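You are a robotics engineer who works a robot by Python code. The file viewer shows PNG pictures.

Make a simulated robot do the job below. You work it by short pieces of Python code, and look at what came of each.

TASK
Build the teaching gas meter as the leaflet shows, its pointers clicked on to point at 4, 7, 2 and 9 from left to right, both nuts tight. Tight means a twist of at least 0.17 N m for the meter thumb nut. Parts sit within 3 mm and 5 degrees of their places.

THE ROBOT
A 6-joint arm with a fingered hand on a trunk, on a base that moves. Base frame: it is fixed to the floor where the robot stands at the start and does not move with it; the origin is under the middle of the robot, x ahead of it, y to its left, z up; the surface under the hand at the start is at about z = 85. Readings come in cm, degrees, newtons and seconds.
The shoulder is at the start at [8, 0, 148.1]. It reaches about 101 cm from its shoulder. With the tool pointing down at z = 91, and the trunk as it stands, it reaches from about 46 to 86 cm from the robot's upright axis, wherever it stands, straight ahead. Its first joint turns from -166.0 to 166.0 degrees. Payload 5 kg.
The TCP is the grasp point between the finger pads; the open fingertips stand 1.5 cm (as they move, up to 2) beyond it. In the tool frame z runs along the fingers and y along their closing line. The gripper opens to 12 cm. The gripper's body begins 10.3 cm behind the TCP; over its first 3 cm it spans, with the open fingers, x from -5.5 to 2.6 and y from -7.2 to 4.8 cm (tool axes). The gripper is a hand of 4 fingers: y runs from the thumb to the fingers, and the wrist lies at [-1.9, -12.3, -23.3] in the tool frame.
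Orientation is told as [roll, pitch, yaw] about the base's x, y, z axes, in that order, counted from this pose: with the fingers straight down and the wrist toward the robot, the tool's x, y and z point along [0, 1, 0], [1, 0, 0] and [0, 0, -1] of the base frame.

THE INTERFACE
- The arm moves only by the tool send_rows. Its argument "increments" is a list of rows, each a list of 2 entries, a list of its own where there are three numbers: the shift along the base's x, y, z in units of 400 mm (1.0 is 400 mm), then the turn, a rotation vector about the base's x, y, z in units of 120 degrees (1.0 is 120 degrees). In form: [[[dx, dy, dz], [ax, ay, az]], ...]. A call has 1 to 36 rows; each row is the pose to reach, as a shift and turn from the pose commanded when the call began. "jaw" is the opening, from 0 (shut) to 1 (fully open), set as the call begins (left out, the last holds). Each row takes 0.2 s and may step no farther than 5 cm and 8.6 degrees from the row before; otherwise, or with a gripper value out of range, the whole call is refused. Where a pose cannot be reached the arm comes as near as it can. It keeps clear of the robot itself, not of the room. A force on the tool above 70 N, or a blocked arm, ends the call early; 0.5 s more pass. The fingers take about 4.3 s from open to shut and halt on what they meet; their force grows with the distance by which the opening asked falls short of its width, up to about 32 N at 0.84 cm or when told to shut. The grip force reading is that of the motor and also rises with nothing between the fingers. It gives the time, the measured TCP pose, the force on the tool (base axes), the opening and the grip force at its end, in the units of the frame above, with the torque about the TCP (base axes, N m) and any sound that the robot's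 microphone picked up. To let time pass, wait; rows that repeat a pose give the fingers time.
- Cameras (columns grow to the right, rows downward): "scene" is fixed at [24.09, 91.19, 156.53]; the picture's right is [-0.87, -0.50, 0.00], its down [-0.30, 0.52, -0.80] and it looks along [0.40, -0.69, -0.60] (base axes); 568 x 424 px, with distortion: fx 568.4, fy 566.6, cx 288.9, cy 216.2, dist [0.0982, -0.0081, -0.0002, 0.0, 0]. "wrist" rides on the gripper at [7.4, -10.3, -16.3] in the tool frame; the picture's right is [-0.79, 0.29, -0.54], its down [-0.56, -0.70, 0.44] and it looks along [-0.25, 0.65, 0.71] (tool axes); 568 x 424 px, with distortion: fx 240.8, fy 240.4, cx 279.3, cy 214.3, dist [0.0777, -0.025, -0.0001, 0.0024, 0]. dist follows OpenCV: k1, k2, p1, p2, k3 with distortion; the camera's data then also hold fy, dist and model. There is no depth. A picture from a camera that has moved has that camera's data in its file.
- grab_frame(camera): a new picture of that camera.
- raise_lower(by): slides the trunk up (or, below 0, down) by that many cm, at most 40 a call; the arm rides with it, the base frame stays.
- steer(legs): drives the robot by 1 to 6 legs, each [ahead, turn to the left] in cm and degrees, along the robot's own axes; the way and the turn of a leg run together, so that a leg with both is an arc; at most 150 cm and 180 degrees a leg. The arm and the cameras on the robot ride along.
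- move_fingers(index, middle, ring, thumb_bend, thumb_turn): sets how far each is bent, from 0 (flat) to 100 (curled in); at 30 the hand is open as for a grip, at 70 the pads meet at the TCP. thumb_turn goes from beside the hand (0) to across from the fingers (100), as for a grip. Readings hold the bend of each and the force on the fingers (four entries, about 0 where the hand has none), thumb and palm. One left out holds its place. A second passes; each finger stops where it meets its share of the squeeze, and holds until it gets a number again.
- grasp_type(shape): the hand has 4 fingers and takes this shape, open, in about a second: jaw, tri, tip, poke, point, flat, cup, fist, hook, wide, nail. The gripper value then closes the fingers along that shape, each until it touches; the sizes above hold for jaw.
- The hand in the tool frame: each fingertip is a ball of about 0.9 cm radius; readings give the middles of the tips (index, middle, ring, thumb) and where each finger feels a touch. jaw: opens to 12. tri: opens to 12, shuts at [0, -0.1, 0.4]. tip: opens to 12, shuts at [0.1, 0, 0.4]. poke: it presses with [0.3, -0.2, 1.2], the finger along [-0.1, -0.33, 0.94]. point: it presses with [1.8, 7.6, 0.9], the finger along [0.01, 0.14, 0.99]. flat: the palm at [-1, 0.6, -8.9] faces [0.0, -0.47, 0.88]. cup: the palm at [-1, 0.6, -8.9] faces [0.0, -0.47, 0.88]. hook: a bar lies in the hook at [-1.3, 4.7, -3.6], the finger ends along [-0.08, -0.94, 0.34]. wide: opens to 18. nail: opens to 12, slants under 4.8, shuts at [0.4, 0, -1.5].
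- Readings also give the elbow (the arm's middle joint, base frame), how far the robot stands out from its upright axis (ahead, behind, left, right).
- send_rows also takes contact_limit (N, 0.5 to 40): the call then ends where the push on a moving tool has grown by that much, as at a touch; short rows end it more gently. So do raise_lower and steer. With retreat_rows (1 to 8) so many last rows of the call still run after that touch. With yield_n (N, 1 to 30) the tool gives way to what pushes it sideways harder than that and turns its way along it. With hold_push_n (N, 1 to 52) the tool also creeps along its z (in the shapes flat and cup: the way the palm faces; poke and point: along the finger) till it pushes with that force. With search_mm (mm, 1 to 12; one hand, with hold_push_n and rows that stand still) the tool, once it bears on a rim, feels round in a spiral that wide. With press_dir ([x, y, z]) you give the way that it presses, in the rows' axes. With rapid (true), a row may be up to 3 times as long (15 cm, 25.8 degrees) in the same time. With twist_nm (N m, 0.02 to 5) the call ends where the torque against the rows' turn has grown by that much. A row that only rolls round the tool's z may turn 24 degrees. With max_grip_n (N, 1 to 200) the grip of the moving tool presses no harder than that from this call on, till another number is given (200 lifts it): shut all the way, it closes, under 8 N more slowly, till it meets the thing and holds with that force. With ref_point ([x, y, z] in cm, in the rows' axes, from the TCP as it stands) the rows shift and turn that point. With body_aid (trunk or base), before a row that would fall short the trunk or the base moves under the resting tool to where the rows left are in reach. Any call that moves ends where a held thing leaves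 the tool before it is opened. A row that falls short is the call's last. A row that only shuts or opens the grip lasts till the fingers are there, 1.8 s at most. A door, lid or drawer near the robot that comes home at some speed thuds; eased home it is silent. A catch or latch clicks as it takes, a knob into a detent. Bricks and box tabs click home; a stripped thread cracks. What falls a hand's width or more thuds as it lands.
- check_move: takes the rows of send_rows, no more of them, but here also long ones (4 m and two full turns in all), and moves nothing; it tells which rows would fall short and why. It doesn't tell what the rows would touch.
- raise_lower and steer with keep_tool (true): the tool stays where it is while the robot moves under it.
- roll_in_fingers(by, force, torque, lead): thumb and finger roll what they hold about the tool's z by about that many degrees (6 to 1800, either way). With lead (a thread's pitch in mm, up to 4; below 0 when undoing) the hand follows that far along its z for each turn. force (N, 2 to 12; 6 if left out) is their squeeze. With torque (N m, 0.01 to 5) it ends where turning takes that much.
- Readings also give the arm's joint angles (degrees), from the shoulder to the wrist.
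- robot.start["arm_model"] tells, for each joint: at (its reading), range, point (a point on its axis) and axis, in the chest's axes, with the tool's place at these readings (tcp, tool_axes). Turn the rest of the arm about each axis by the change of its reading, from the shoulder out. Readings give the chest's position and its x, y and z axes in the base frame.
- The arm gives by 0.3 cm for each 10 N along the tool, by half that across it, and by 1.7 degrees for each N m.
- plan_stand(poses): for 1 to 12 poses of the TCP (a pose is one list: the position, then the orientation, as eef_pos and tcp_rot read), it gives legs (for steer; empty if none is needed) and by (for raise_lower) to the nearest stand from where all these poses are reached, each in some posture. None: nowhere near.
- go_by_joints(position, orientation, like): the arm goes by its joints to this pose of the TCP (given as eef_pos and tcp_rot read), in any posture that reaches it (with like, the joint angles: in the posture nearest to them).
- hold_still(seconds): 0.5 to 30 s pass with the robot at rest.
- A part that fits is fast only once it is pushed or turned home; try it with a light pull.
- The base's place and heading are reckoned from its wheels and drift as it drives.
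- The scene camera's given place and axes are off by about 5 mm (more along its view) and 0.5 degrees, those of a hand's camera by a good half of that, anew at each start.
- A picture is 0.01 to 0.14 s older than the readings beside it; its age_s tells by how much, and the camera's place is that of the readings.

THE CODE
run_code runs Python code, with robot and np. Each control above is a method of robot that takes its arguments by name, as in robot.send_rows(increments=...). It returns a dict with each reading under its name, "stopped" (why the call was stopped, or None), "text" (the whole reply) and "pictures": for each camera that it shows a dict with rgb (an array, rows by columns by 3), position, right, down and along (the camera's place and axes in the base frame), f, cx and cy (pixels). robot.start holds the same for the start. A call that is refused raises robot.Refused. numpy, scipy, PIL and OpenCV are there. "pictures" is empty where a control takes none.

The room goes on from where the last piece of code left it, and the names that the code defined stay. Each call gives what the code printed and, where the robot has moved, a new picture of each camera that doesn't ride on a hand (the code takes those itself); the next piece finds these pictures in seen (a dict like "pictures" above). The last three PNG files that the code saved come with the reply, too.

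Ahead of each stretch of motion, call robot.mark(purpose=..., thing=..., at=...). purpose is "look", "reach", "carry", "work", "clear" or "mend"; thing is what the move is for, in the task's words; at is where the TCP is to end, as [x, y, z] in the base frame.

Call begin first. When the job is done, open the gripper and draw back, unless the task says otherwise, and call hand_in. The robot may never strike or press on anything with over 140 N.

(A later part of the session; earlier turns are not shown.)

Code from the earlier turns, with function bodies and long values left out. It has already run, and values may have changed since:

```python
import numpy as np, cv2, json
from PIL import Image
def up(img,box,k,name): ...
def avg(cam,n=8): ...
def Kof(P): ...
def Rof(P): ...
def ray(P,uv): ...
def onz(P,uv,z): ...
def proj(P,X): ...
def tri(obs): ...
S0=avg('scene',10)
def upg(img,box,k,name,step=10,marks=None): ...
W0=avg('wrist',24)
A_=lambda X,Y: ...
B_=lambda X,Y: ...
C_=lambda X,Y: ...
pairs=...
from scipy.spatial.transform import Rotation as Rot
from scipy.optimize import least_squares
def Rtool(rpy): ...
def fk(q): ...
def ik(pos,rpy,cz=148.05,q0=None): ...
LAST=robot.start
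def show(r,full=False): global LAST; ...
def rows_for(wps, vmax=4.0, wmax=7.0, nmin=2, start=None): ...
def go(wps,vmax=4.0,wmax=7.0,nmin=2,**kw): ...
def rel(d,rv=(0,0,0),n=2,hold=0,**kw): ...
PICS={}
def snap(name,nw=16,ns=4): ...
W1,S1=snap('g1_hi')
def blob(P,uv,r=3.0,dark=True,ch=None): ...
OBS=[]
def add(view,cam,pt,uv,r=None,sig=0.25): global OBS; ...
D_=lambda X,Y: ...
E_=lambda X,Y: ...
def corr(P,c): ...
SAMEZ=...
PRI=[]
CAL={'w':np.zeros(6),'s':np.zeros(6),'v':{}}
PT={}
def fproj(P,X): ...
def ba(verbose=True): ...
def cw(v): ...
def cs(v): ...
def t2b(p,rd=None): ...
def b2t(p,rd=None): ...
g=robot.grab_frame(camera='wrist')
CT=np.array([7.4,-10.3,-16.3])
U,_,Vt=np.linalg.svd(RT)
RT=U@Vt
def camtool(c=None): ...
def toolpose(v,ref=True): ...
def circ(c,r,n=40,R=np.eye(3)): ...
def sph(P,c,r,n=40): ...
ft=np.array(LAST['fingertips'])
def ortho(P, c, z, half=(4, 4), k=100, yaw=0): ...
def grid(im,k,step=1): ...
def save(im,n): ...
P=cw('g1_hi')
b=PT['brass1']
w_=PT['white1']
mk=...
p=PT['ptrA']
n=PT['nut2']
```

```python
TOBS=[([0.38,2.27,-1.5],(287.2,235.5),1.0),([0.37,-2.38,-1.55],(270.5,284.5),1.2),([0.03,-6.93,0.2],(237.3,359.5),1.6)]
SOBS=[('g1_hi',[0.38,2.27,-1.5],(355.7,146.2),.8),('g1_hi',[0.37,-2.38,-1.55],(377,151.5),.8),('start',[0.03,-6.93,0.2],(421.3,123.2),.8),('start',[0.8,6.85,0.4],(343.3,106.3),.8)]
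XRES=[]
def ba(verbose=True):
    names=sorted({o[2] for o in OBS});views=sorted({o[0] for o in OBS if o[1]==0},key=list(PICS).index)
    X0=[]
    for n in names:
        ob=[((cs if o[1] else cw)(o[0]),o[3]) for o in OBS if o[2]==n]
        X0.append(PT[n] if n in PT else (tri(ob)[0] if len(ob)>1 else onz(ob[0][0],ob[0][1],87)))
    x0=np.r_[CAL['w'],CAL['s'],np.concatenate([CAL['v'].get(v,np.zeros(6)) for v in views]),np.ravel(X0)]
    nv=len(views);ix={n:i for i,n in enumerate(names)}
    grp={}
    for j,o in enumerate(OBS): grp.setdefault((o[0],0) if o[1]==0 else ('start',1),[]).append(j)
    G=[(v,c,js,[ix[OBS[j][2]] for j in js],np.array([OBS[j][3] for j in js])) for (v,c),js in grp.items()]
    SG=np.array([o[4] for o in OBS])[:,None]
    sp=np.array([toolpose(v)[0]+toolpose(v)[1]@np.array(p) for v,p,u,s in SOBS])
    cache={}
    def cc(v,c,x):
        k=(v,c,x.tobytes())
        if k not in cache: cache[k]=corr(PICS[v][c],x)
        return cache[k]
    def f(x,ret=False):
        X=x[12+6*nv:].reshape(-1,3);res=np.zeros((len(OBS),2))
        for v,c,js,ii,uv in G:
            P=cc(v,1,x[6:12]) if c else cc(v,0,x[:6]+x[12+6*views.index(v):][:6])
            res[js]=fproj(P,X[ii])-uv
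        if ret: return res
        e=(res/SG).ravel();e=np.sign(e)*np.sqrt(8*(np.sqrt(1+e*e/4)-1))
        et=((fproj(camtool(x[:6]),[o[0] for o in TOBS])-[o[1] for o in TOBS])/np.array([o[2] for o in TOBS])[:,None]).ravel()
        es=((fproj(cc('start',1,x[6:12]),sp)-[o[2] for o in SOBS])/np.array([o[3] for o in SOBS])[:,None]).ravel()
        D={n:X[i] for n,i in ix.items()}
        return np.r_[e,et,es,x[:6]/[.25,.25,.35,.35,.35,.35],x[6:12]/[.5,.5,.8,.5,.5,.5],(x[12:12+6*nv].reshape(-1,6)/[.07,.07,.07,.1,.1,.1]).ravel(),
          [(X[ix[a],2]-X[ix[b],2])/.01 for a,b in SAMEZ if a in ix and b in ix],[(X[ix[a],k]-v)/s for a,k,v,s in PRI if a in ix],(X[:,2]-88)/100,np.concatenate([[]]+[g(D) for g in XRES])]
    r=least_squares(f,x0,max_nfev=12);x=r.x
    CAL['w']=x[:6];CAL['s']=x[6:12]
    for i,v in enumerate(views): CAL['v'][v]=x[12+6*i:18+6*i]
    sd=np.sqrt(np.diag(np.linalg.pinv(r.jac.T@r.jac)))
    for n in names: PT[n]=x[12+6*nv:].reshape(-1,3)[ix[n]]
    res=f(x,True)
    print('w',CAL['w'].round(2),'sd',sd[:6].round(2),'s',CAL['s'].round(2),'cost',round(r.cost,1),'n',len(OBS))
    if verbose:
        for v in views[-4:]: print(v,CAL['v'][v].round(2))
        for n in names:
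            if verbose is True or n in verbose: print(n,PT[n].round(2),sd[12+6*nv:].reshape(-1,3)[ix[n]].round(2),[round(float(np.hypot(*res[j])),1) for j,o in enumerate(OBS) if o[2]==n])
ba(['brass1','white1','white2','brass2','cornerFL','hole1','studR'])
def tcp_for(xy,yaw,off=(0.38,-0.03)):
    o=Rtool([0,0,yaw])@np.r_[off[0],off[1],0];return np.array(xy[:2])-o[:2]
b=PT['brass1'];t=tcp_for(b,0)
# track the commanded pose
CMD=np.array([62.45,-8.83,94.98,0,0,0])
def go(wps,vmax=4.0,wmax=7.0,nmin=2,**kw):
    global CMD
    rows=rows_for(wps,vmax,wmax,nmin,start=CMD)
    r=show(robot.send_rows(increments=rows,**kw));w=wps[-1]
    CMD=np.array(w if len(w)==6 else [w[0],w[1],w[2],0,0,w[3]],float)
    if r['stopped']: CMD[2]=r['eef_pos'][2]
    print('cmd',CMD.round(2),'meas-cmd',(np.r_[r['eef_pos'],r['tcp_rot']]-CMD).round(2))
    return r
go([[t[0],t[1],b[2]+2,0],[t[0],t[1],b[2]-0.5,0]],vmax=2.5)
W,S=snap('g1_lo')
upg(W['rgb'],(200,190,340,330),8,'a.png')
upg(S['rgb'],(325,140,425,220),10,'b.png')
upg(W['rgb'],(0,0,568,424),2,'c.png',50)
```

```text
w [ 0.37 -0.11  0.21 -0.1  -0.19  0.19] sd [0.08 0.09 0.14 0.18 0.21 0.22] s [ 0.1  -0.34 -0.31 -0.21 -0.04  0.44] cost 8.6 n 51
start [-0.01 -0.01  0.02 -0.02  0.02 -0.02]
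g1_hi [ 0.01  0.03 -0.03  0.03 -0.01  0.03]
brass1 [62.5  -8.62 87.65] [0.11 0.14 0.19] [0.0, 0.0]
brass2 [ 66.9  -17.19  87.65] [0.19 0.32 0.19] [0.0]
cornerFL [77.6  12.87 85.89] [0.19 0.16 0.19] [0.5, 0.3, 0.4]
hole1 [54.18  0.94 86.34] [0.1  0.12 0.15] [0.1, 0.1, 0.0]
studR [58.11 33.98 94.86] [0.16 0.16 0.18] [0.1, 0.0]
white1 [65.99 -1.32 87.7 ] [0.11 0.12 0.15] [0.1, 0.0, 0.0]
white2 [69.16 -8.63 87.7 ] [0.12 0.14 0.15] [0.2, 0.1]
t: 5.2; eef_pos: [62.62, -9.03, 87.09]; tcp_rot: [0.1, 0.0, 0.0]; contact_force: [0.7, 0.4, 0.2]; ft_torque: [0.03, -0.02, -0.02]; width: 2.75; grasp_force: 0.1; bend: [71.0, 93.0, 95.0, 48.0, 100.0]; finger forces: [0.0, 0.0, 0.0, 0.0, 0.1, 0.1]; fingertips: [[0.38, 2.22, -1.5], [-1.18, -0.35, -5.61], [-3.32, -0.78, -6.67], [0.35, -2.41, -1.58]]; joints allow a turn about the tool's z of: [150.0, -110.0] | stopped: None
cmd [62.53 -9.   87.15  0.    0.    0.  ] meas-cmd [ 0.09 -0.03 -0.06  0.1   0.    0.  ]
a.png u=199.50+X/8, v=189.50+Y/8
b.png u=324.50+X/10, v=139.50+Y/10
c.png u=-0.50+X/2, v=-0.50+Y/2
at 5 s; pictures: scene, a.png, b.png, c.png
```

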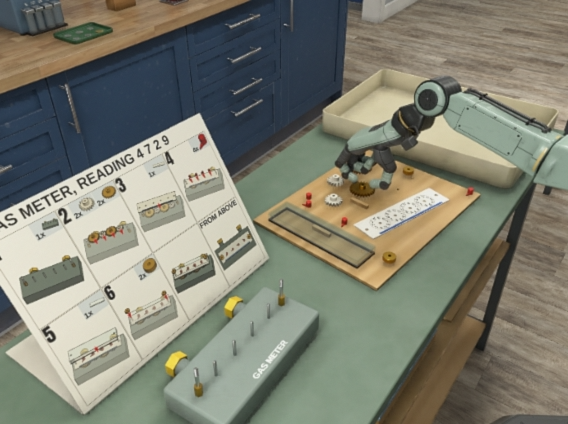

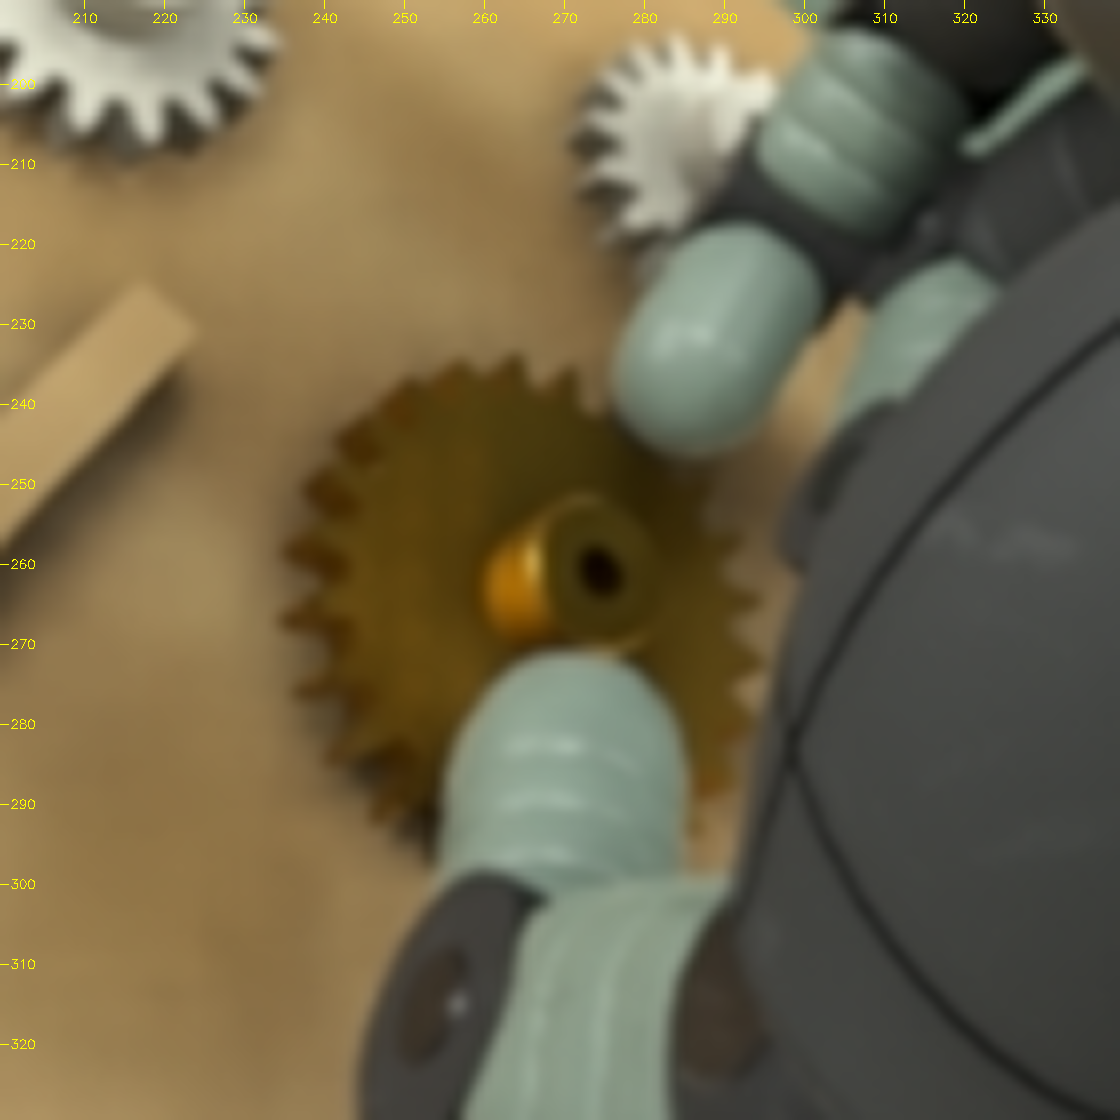

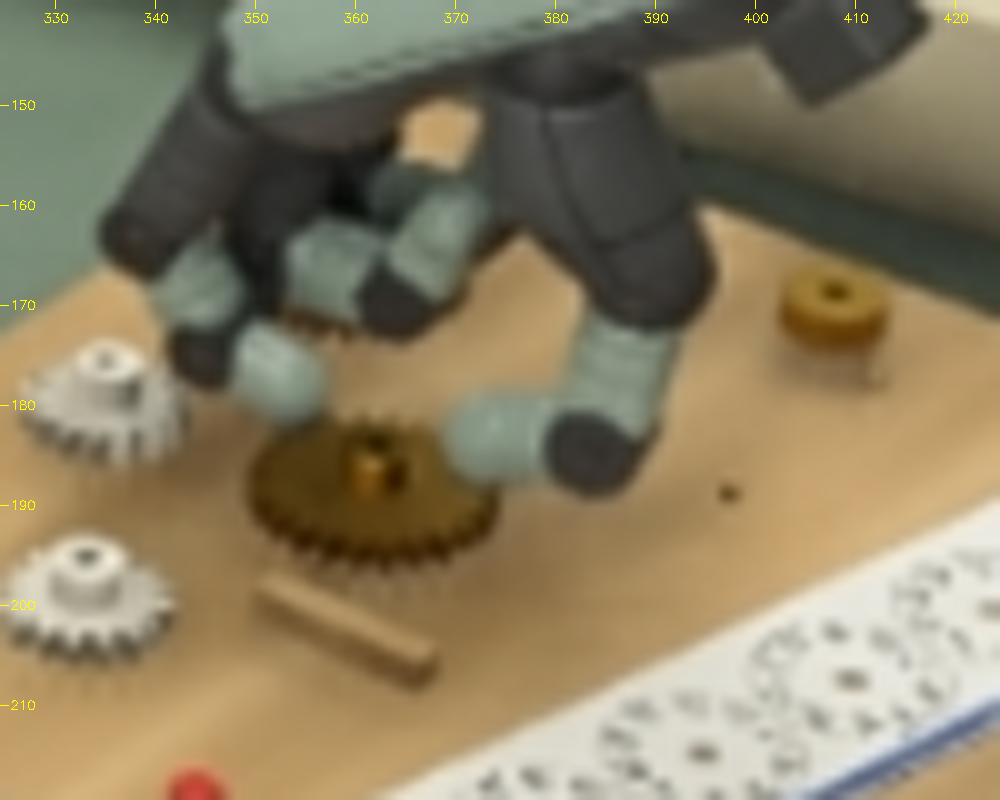

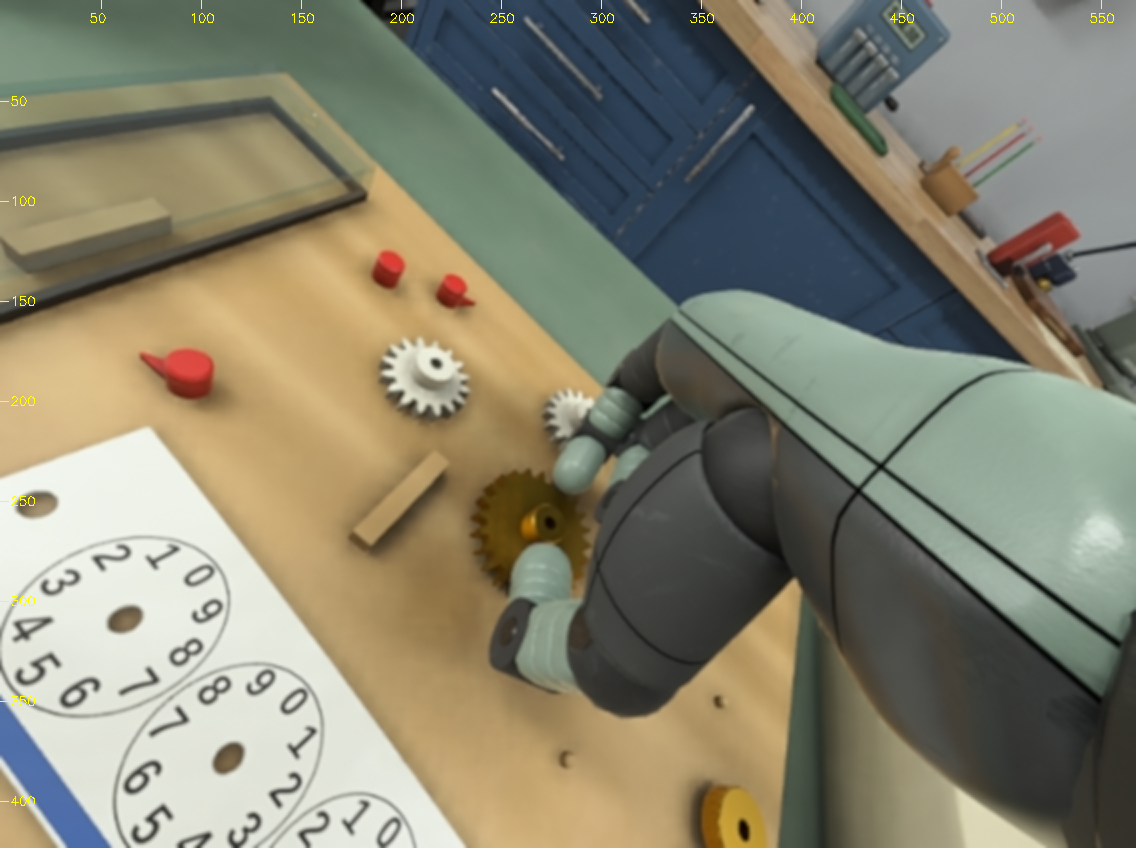

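```python
RAD=dict(white1=.23,white2=.23,brass1=.23,brass2=.23,nut1=.3,nut2=.3,holeL=.3,holeR=.3,hole1=.28,hole2=.28,hole3=.28,hole4=.28)
def eblob(P,X,rad,out=1.7):
    # centre of a dark round hole in a level plane, found in a rectified patch
    c=np.array(X,float);k=60;h=rad*out+.15
    for it in range(5):
        im=ortho(P,c,c[2],(h,h),k).astype(float).mean(2);n=im.shape[0];a=h-(np.arange(n)+.5)/k;A,B=np.meshgrid(a,a,indexing='ij');d=np.hypot(A,B)
        bg=np.median(im[(d>rad*out)&(d<h)]);mn=np.percentile(im[d<rad*out],10)
        w=np.clip((bg-im)/(bg-mn)-.3,0,.35)*(d<rad*out)
        c[:2]+=[(w*A).sum()/w.sum(),(w*B).sum()/w.sum()]
    return c
def auto(v,names):
    P=cw(v)
    for n in names:
        c=eblob(P,PT[n],RAD[n]);print(n,(c-PT[n])[:2].round(2),end='; ');add(v,0,n,fproj(P,c)[0],None,.2)
    print()
auto('g1_lo',['white1','brass1','holeL','hole1','hole2','nut2'])
auto('g1_hi',['white1','white2','brass1','holeL','hole1','hole2','nut2'])
add('g1_lo',0,'plc1',E_(149,426),None,.8);add('g1_lo',0,'ptrA',E_(189,363),None,.6)
ba(['brass1','white1','white2','brass2','cornerFL','hole1','studR','ptrA'])
p,R=toolpose('g1_lo');print(p,(PT['brass1']-p)@R)
```

```text
white1 [-0.02 -0.08]; brass1 [ 0.   -0.06]; holeL [ 0.04 -0.11]; hole1 [ 0.05 -0.08]; hole2 [ 0.05 -0.05]; nut2 [-0.   -0.06]; 
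white1 [0. 0.]; white2 [-0.01 -0.01]; brass1 [ 0. -0.]; holeL [ 0.   -0.02]; hole1 [ 0.   -0.01]; hole2 [ 0. -0.]; nut2 [0.01 0.  ]; 
w [ 0.38 -0.09  0.19 -0.16 -0.18  0.13] sd [0.07 0.08 0.13 0.16 0.19 0.21] s [ 0.06 -0.31 -0.36 -0.23 -0.05  0.38] cost 11.6 n 59
start [-0.    0.    0.02  0.01 -0.01 -0.02]
g1_hi [ 0.02  0.03 -0.    0.06 -0.06  0.02]
g1_lo [-0.01 -0.   -0.03 -0.05  0.07  0.  ]
brass1 [62.53 -8.66 87.61] [0.1  0.11 0.16] [0.0, 0.0, 0.0]
brass2 [ 66.92 -17.25  87.61] [0.18 0.29 0.16] [0.0]
cornerFL [77.66 12.85 85.87] [0.18 0.14 0.17] [0.6, 0.3, 0.4]
hole1 [54.21  0.92 86.29] [0.09 0.1  0.13] [0.2, 0.1, 0.1, 0.1]
ptrA [60.63  4.48 87.19] [0.1  0.11 0.15] [0.1, 0.4, 1.3, 0.5]
studR [58.14 33.99 94.85] [0.16 0.15 0.17] [0.1, 0.1]
white1 [66.02 -1.34 87.66] [0.1  0.1  0.14] [0.2, 0.0, 0.1, 0.1]
white2 [69.19 -8.67 87.66] [0.11 0.12 0.14] [0.2, 0.1]
[62.41676804 -8.89256631 87.12415894] [ 0.23808948  0.11016712 -0.48577011]
at 5 s; pictures: none, as the robot has not moved
```

```python
def line(d,dyaw=0,n=2,hold=0,**kw):
    global CMD
    r=rel(d,(0,0,dyaw),n,hold,**kw)
    CMD[:3]+=d;CMD[5]+=dyaw
    if r['stopped'] or 'hold_push_n' in kw: CMD[2]=r['eef_pos'][2]
    print('cmd',CMD.round(2),'meas-cmd',(np.r_[r['eef_pos'],r['tcp_rot']]-CMD).round(2))
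    return r
def path(ds,**kw):
    # ds: cumulative [dx,dy,dz,dyaw] rows
    global CMD
    ds=np.array(ds,float)
    r=show(robot.send_rows(increments=[[list(d[:3]/40),[0,0,d[3]/120]] for d in ds],**kw))
    CMD[:3]+=ds[-1,:3];CMD[5]+=ds[-1,3]
    if r['stopped'] or 'hold_push_n' in kw: CMD[2]=r['eef_pos'][2]
    print('cmd',CMD.round(2),'meas-cmd',(np.r_[r['eef_pos'],r['tcp_rot']]-CMD).round(2))
    return r
r=path([[.13,-.13,-.25-.13*i,0] for i in range(9)],contact_limit=2.5)
W,S=snap('g1_touch',8,2)
upg(W['rgb'],(220,200,320,320),8,'a.png')
upg(S['rgb'],(325,150,405,210),12,'b.png')
```

```text
t: 7.7; eef_pos: [62.8, -9.16, 85.97]; tcp_rot: [0.1, -0.2, 0.0]; contact_force: [-0.1, -0.6, 0.9]; ft_torque: [-0.04, -0.03, 0.02]; width: 2.75; grasp_force: 0.0; bend: [71.0, 93.0, 95.0, 48.0, 100.0]; finger forces: [1.8, 0.0, 0.1, 0.1, 0.0, 0.0]; fingertips: [[0.38, 2.22, -1.5], [-1.1, -0.37, -5.71], [-3.32, -0.78, -6.67], [0.35, -2.41, -1.58]]; touch: [[0.77, 1.82, -0.61], -, -, -]; joints allow a turn about the tool's z of: [140.0, -110.0]; stopped in row 9: the force on the tool changed by as much as was asked; the commanded pose now lies on the row's line, as far along as the tool got | stopped: stopped in row 9: the force on the tool changed by as much as was asked; the commanded pose now lies on the row's line, as far along as the tool got
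cmd [62.66 -9.13 85.97  0.    0.    0.  ] meas-cmd [ 0.14 -0.03  0.    0.1  -0.2   0.  ]
a.png u=219.50+X/8, v=199.50+Y/8
b.png u=324.50+X/12, v=149.50+Y/12
at 8 s; pictures: scene, a.png, b.png
```

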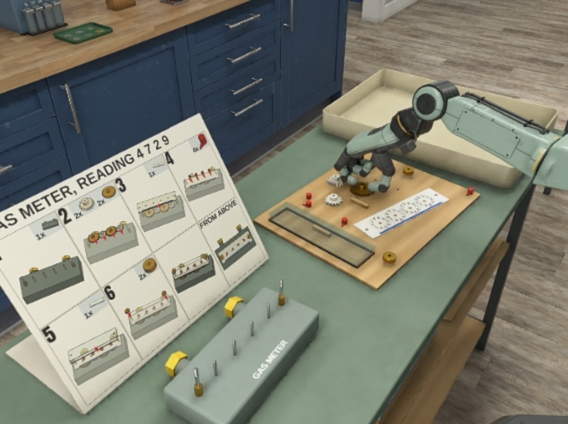

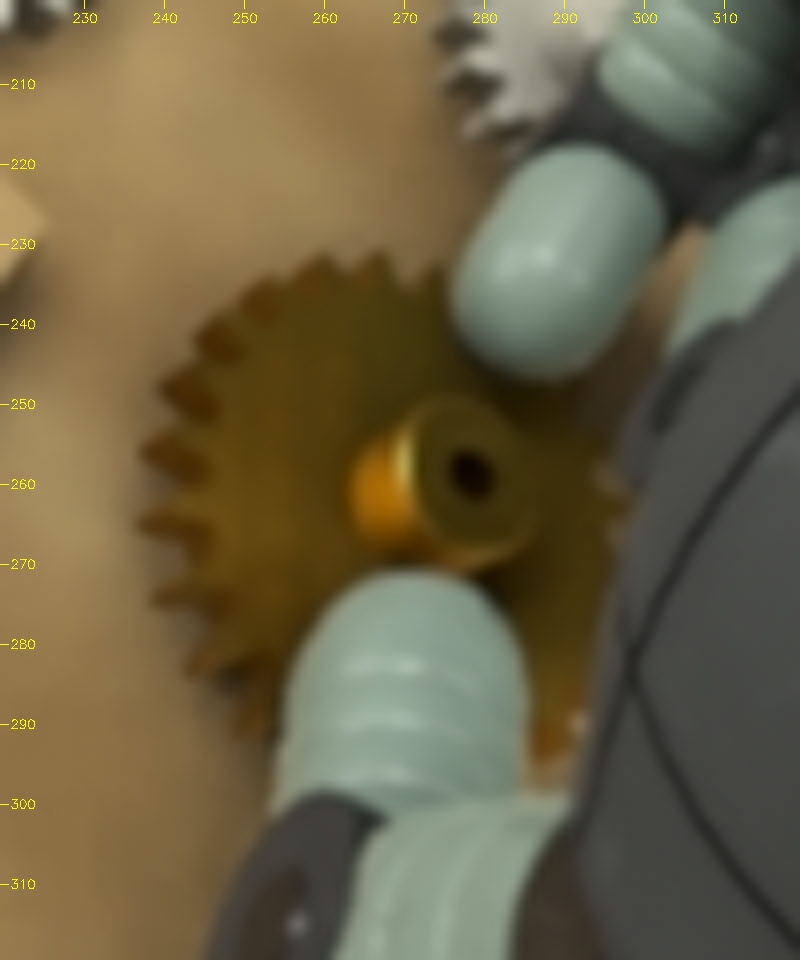

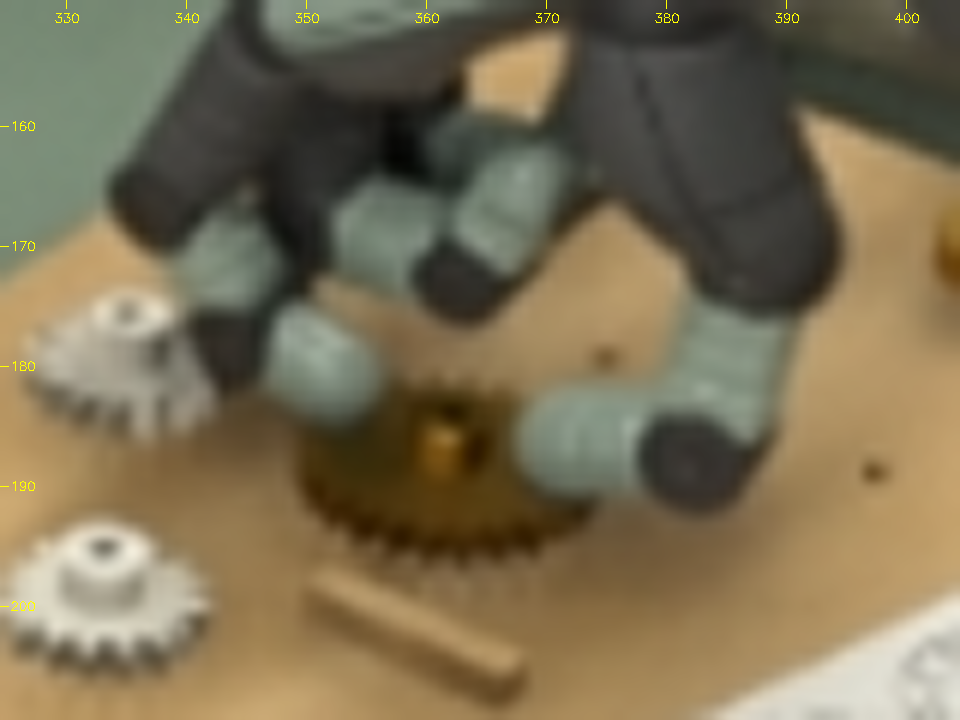

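```python
r=path([[-.03,0,.04,0]]*3,jaw=0,max_grip_n=10)
W,S=snap('g1_grip',8,2)
upg(W['rgb'],(220,200,320,320),8,'a.png')
upg(S['rgb'],(325,150,405,210),12,'b.png')
```

```text
t: 9.8; eef_pos: [62.75, -9.1, 86.01]; tcp_rot: [0.1, -0.1, 0.0]; contact_force: [-0.5, 0.0, 0.0]; mean force: [0.07, 0.2, -0.2]; ft_torque: [0.0, -0.05, 0.01]; width: 1.0; grasp_force: 10.1; bend: [74.0, 99.0, 100.0, 48.0, 100.0]; finger forces: [7.8, 0.1, 0.0, 0.0, 7.6, 0.0]; fingertips: [[0.48, 1.17, -1.51], [-1.11, -0.38, -6.68], [-3.32, -0.71, -7.51], [0.31, -1.64, -1.68]]; touch: [[0.38, 0.59, -1.37], -, -, [0.31, -0.91, -1.48]]; joints allow a turn about the tool's z of: [150.0, -110.0] | stopped: None
cmd [62.63 -9.13 86.01  0.    0.    0.  ] meas-cmd [ 0.12  0.03  0.    0.1  -0.1   0.  ]
a.png u=219.50+X/8, v=199.50+Y/8
b.png u=324.50+X/12, v=149.50+Y/12
at 10 s; pictures: scene, a.png, b.png
```

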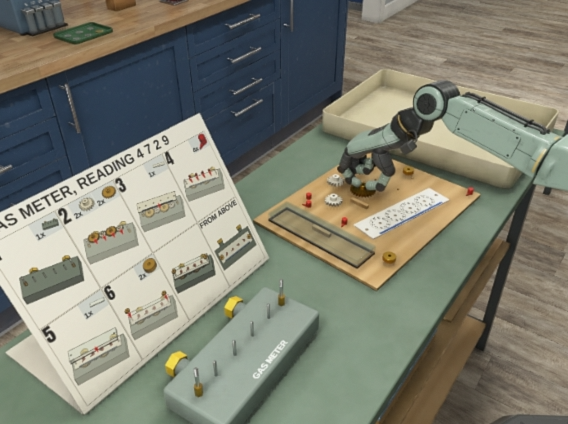

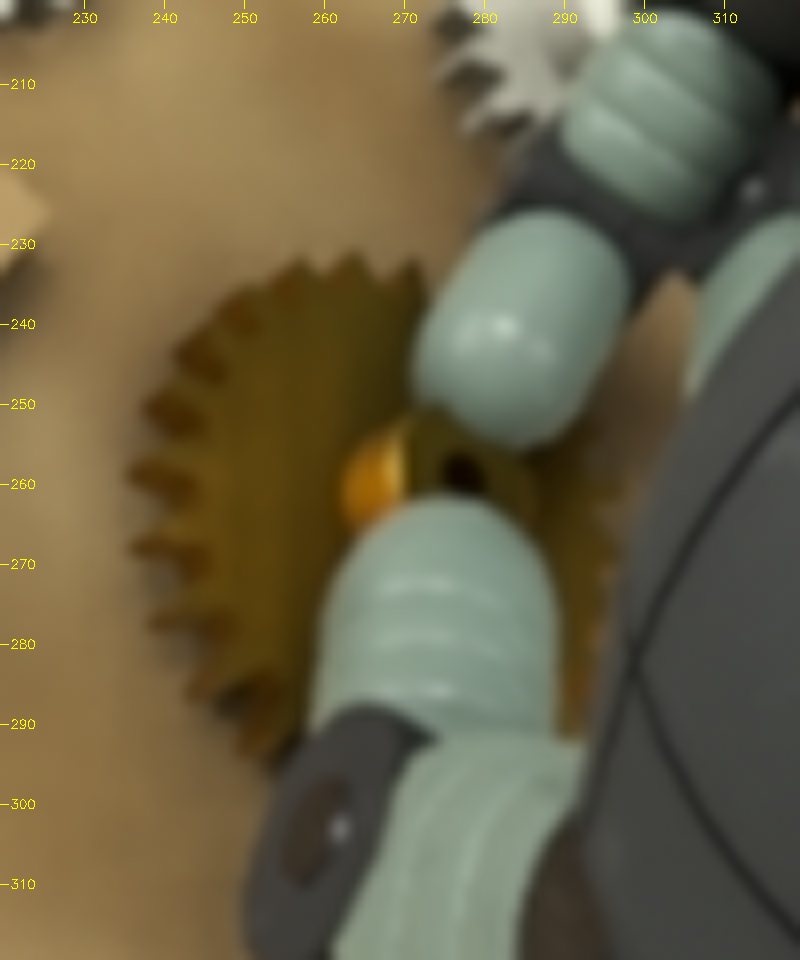

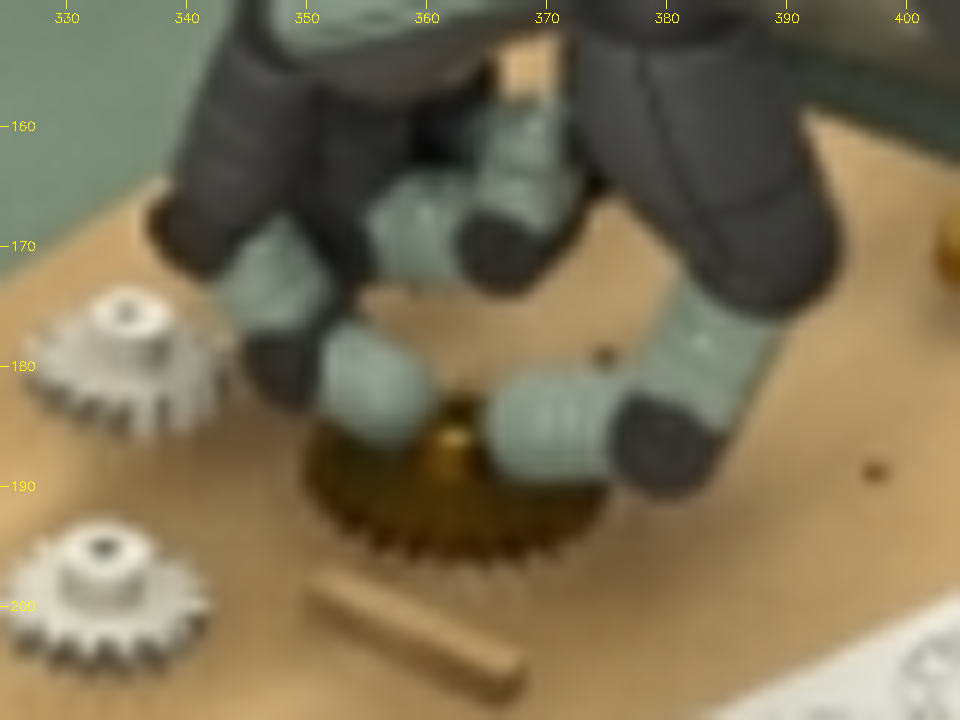

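```python
t=tcp_for([59.15,50.7],35,(0.38,-0.16))
robot.mark(purpose='carry',thing='brass gear',at=[t[0],t[1],89.6])
go([[CMD[0],CMD[1],90,0],[61.5,3,98,6],[59,35,101,27],[t[0],t[1],98,35]])
W,S=snap('p1_hi')
upg(W['rgb'],(0,0,568,424),2,'a.png',50)
upg(W['rgb'],(180,200,340,360),7,'b.png')
upg(S['rgb'],(150,270,310,424),7,'c.png')
```

```text
t: 16.2; eef_pos: [59.57, 50.62, 98.09]; tcp_rot: [-0.2, 0.2, 35.0]; contact_force: [-0.1, 0.4, -1.0]; ft_torque: [-0.02, -0.03, 0.01]; width: 0.7; grasp_force: 10.3; bend: [74.0, 100.0, 100.0, 48.0, 100.0]; finger forces: [7.0, 0.0, 0.1, 0.0, 7.1, 0.0]; fingertips: [[0.49, 1.12, -1.52], [-1.1, -0.28, -6.9], [-3.29, -0.51, -7.78], [0.31, -1.64, -1.68]]; touch: [[0.5, 0.5, -0.77], -, -, [0.39, -0.99, -0.76]]; joints allow a turn about the tool's z of: [70.0, -70.0] | stopped: None
cmd [59.5  50.48 98.    0.    0.   35.  ] meas-cmd [ 0.07  0.14  0.09 -0.2   0.2   0.  ]
a.png u=-0.50+X/2, v=-0.50+Y/2
b.png u=179.50+X/7, v=199.50+Y/7
c.png u=149.50+X/7, v=269.50+Y/7
at 16 s; pictures: scene, a.png, b.png, c.png
```

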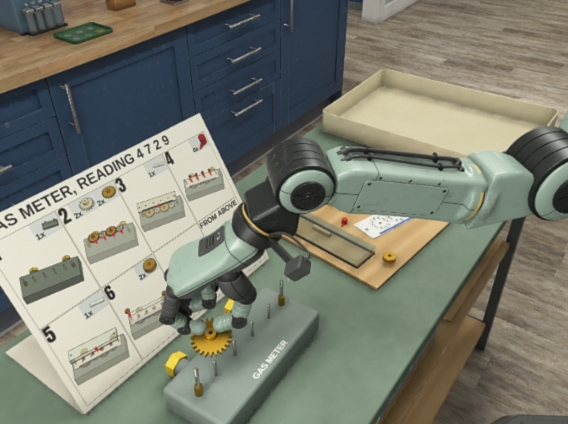

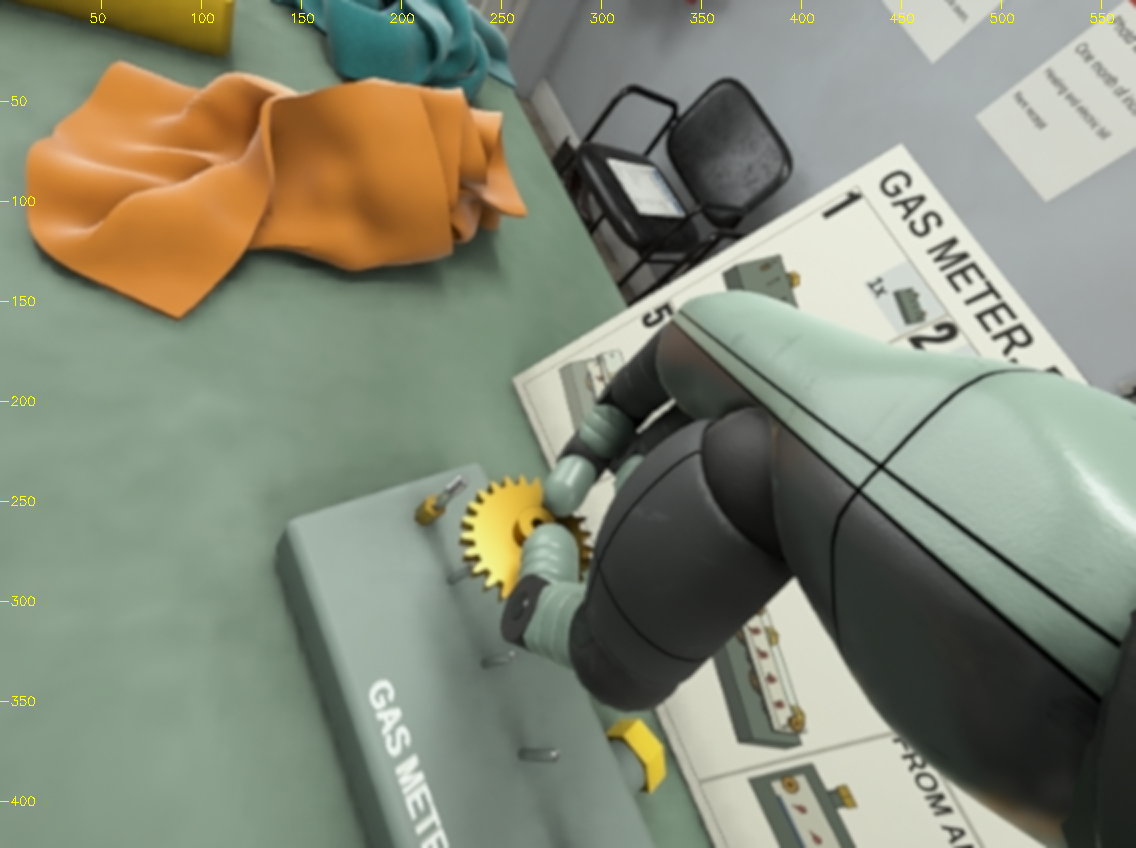

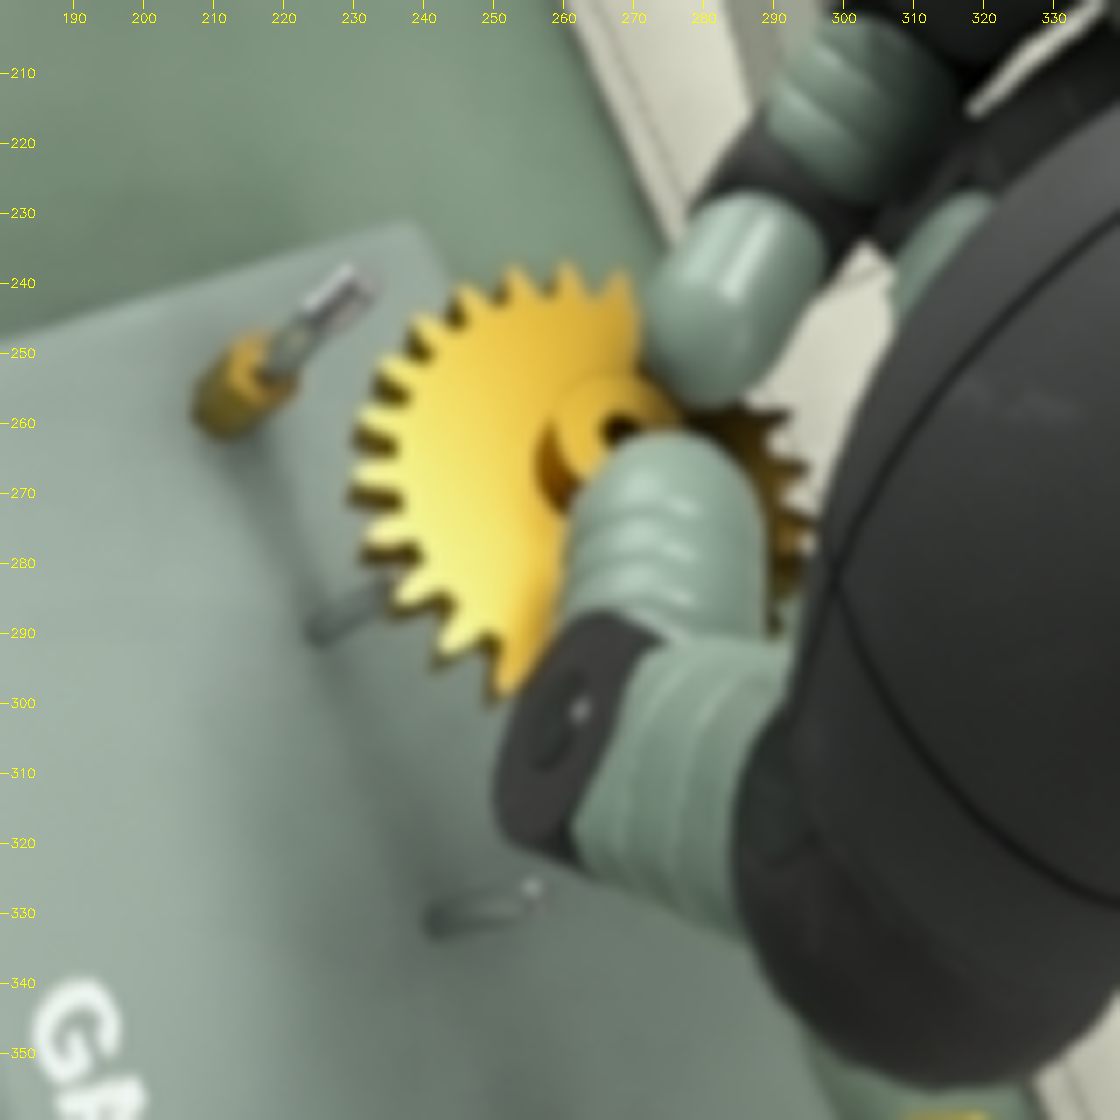

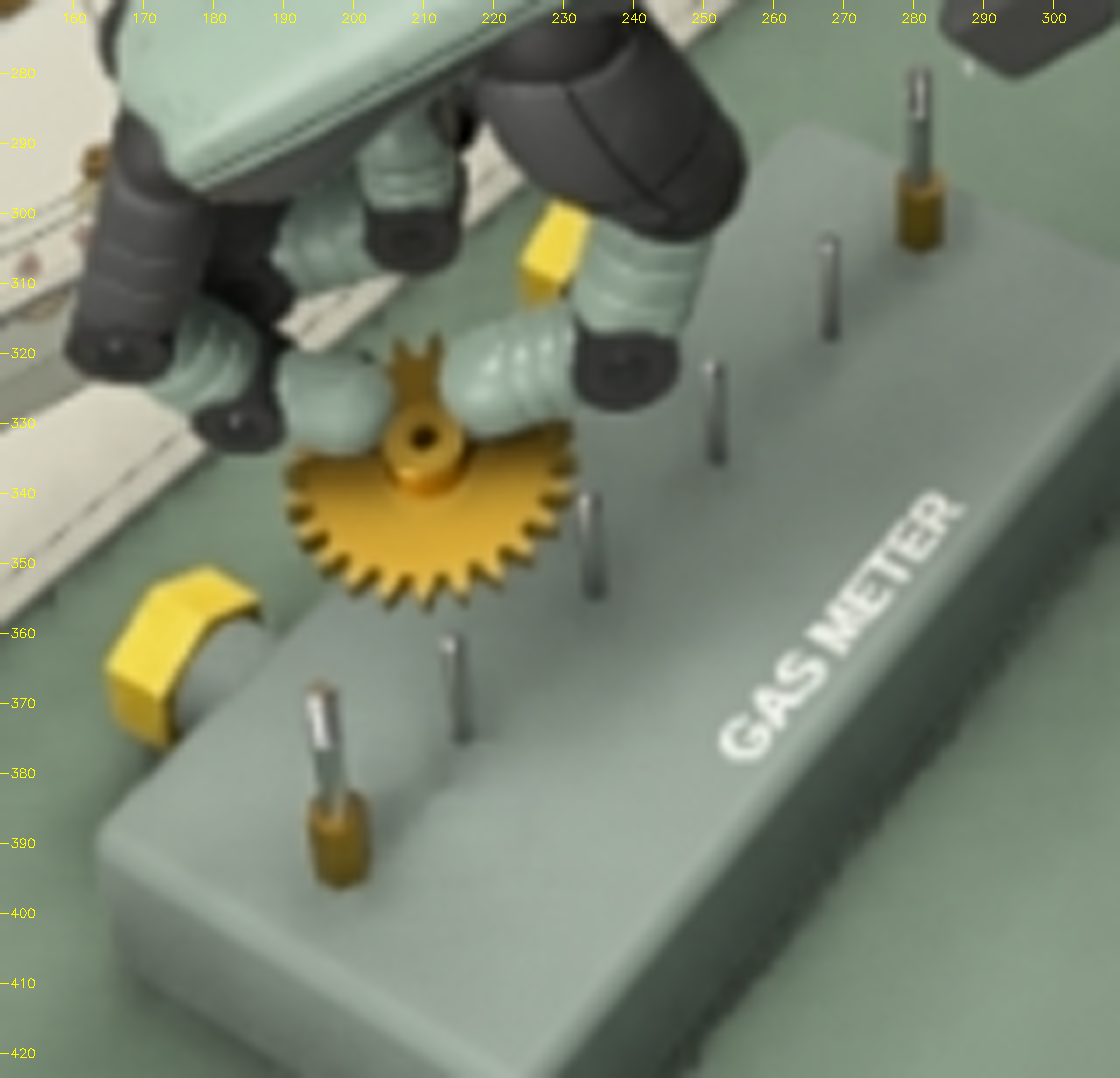

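```python
upg(W['rgb'],(195,225,305,305),11,'a.png')
upg(W['rgb'],(175,310,300,424),9,'b.png')
upg(S['rgb'],(180,310,260,402),12,'c.png')
```

```text
a.png u=194.50+X/11, v=224.50+Y/11
b.png u=174.50+X/9, v=309.50+Y/9
c.png u=179.50+X/12, v=309.50+Y/12
at 16 s; pictures: a.png, b.png, c.png
```

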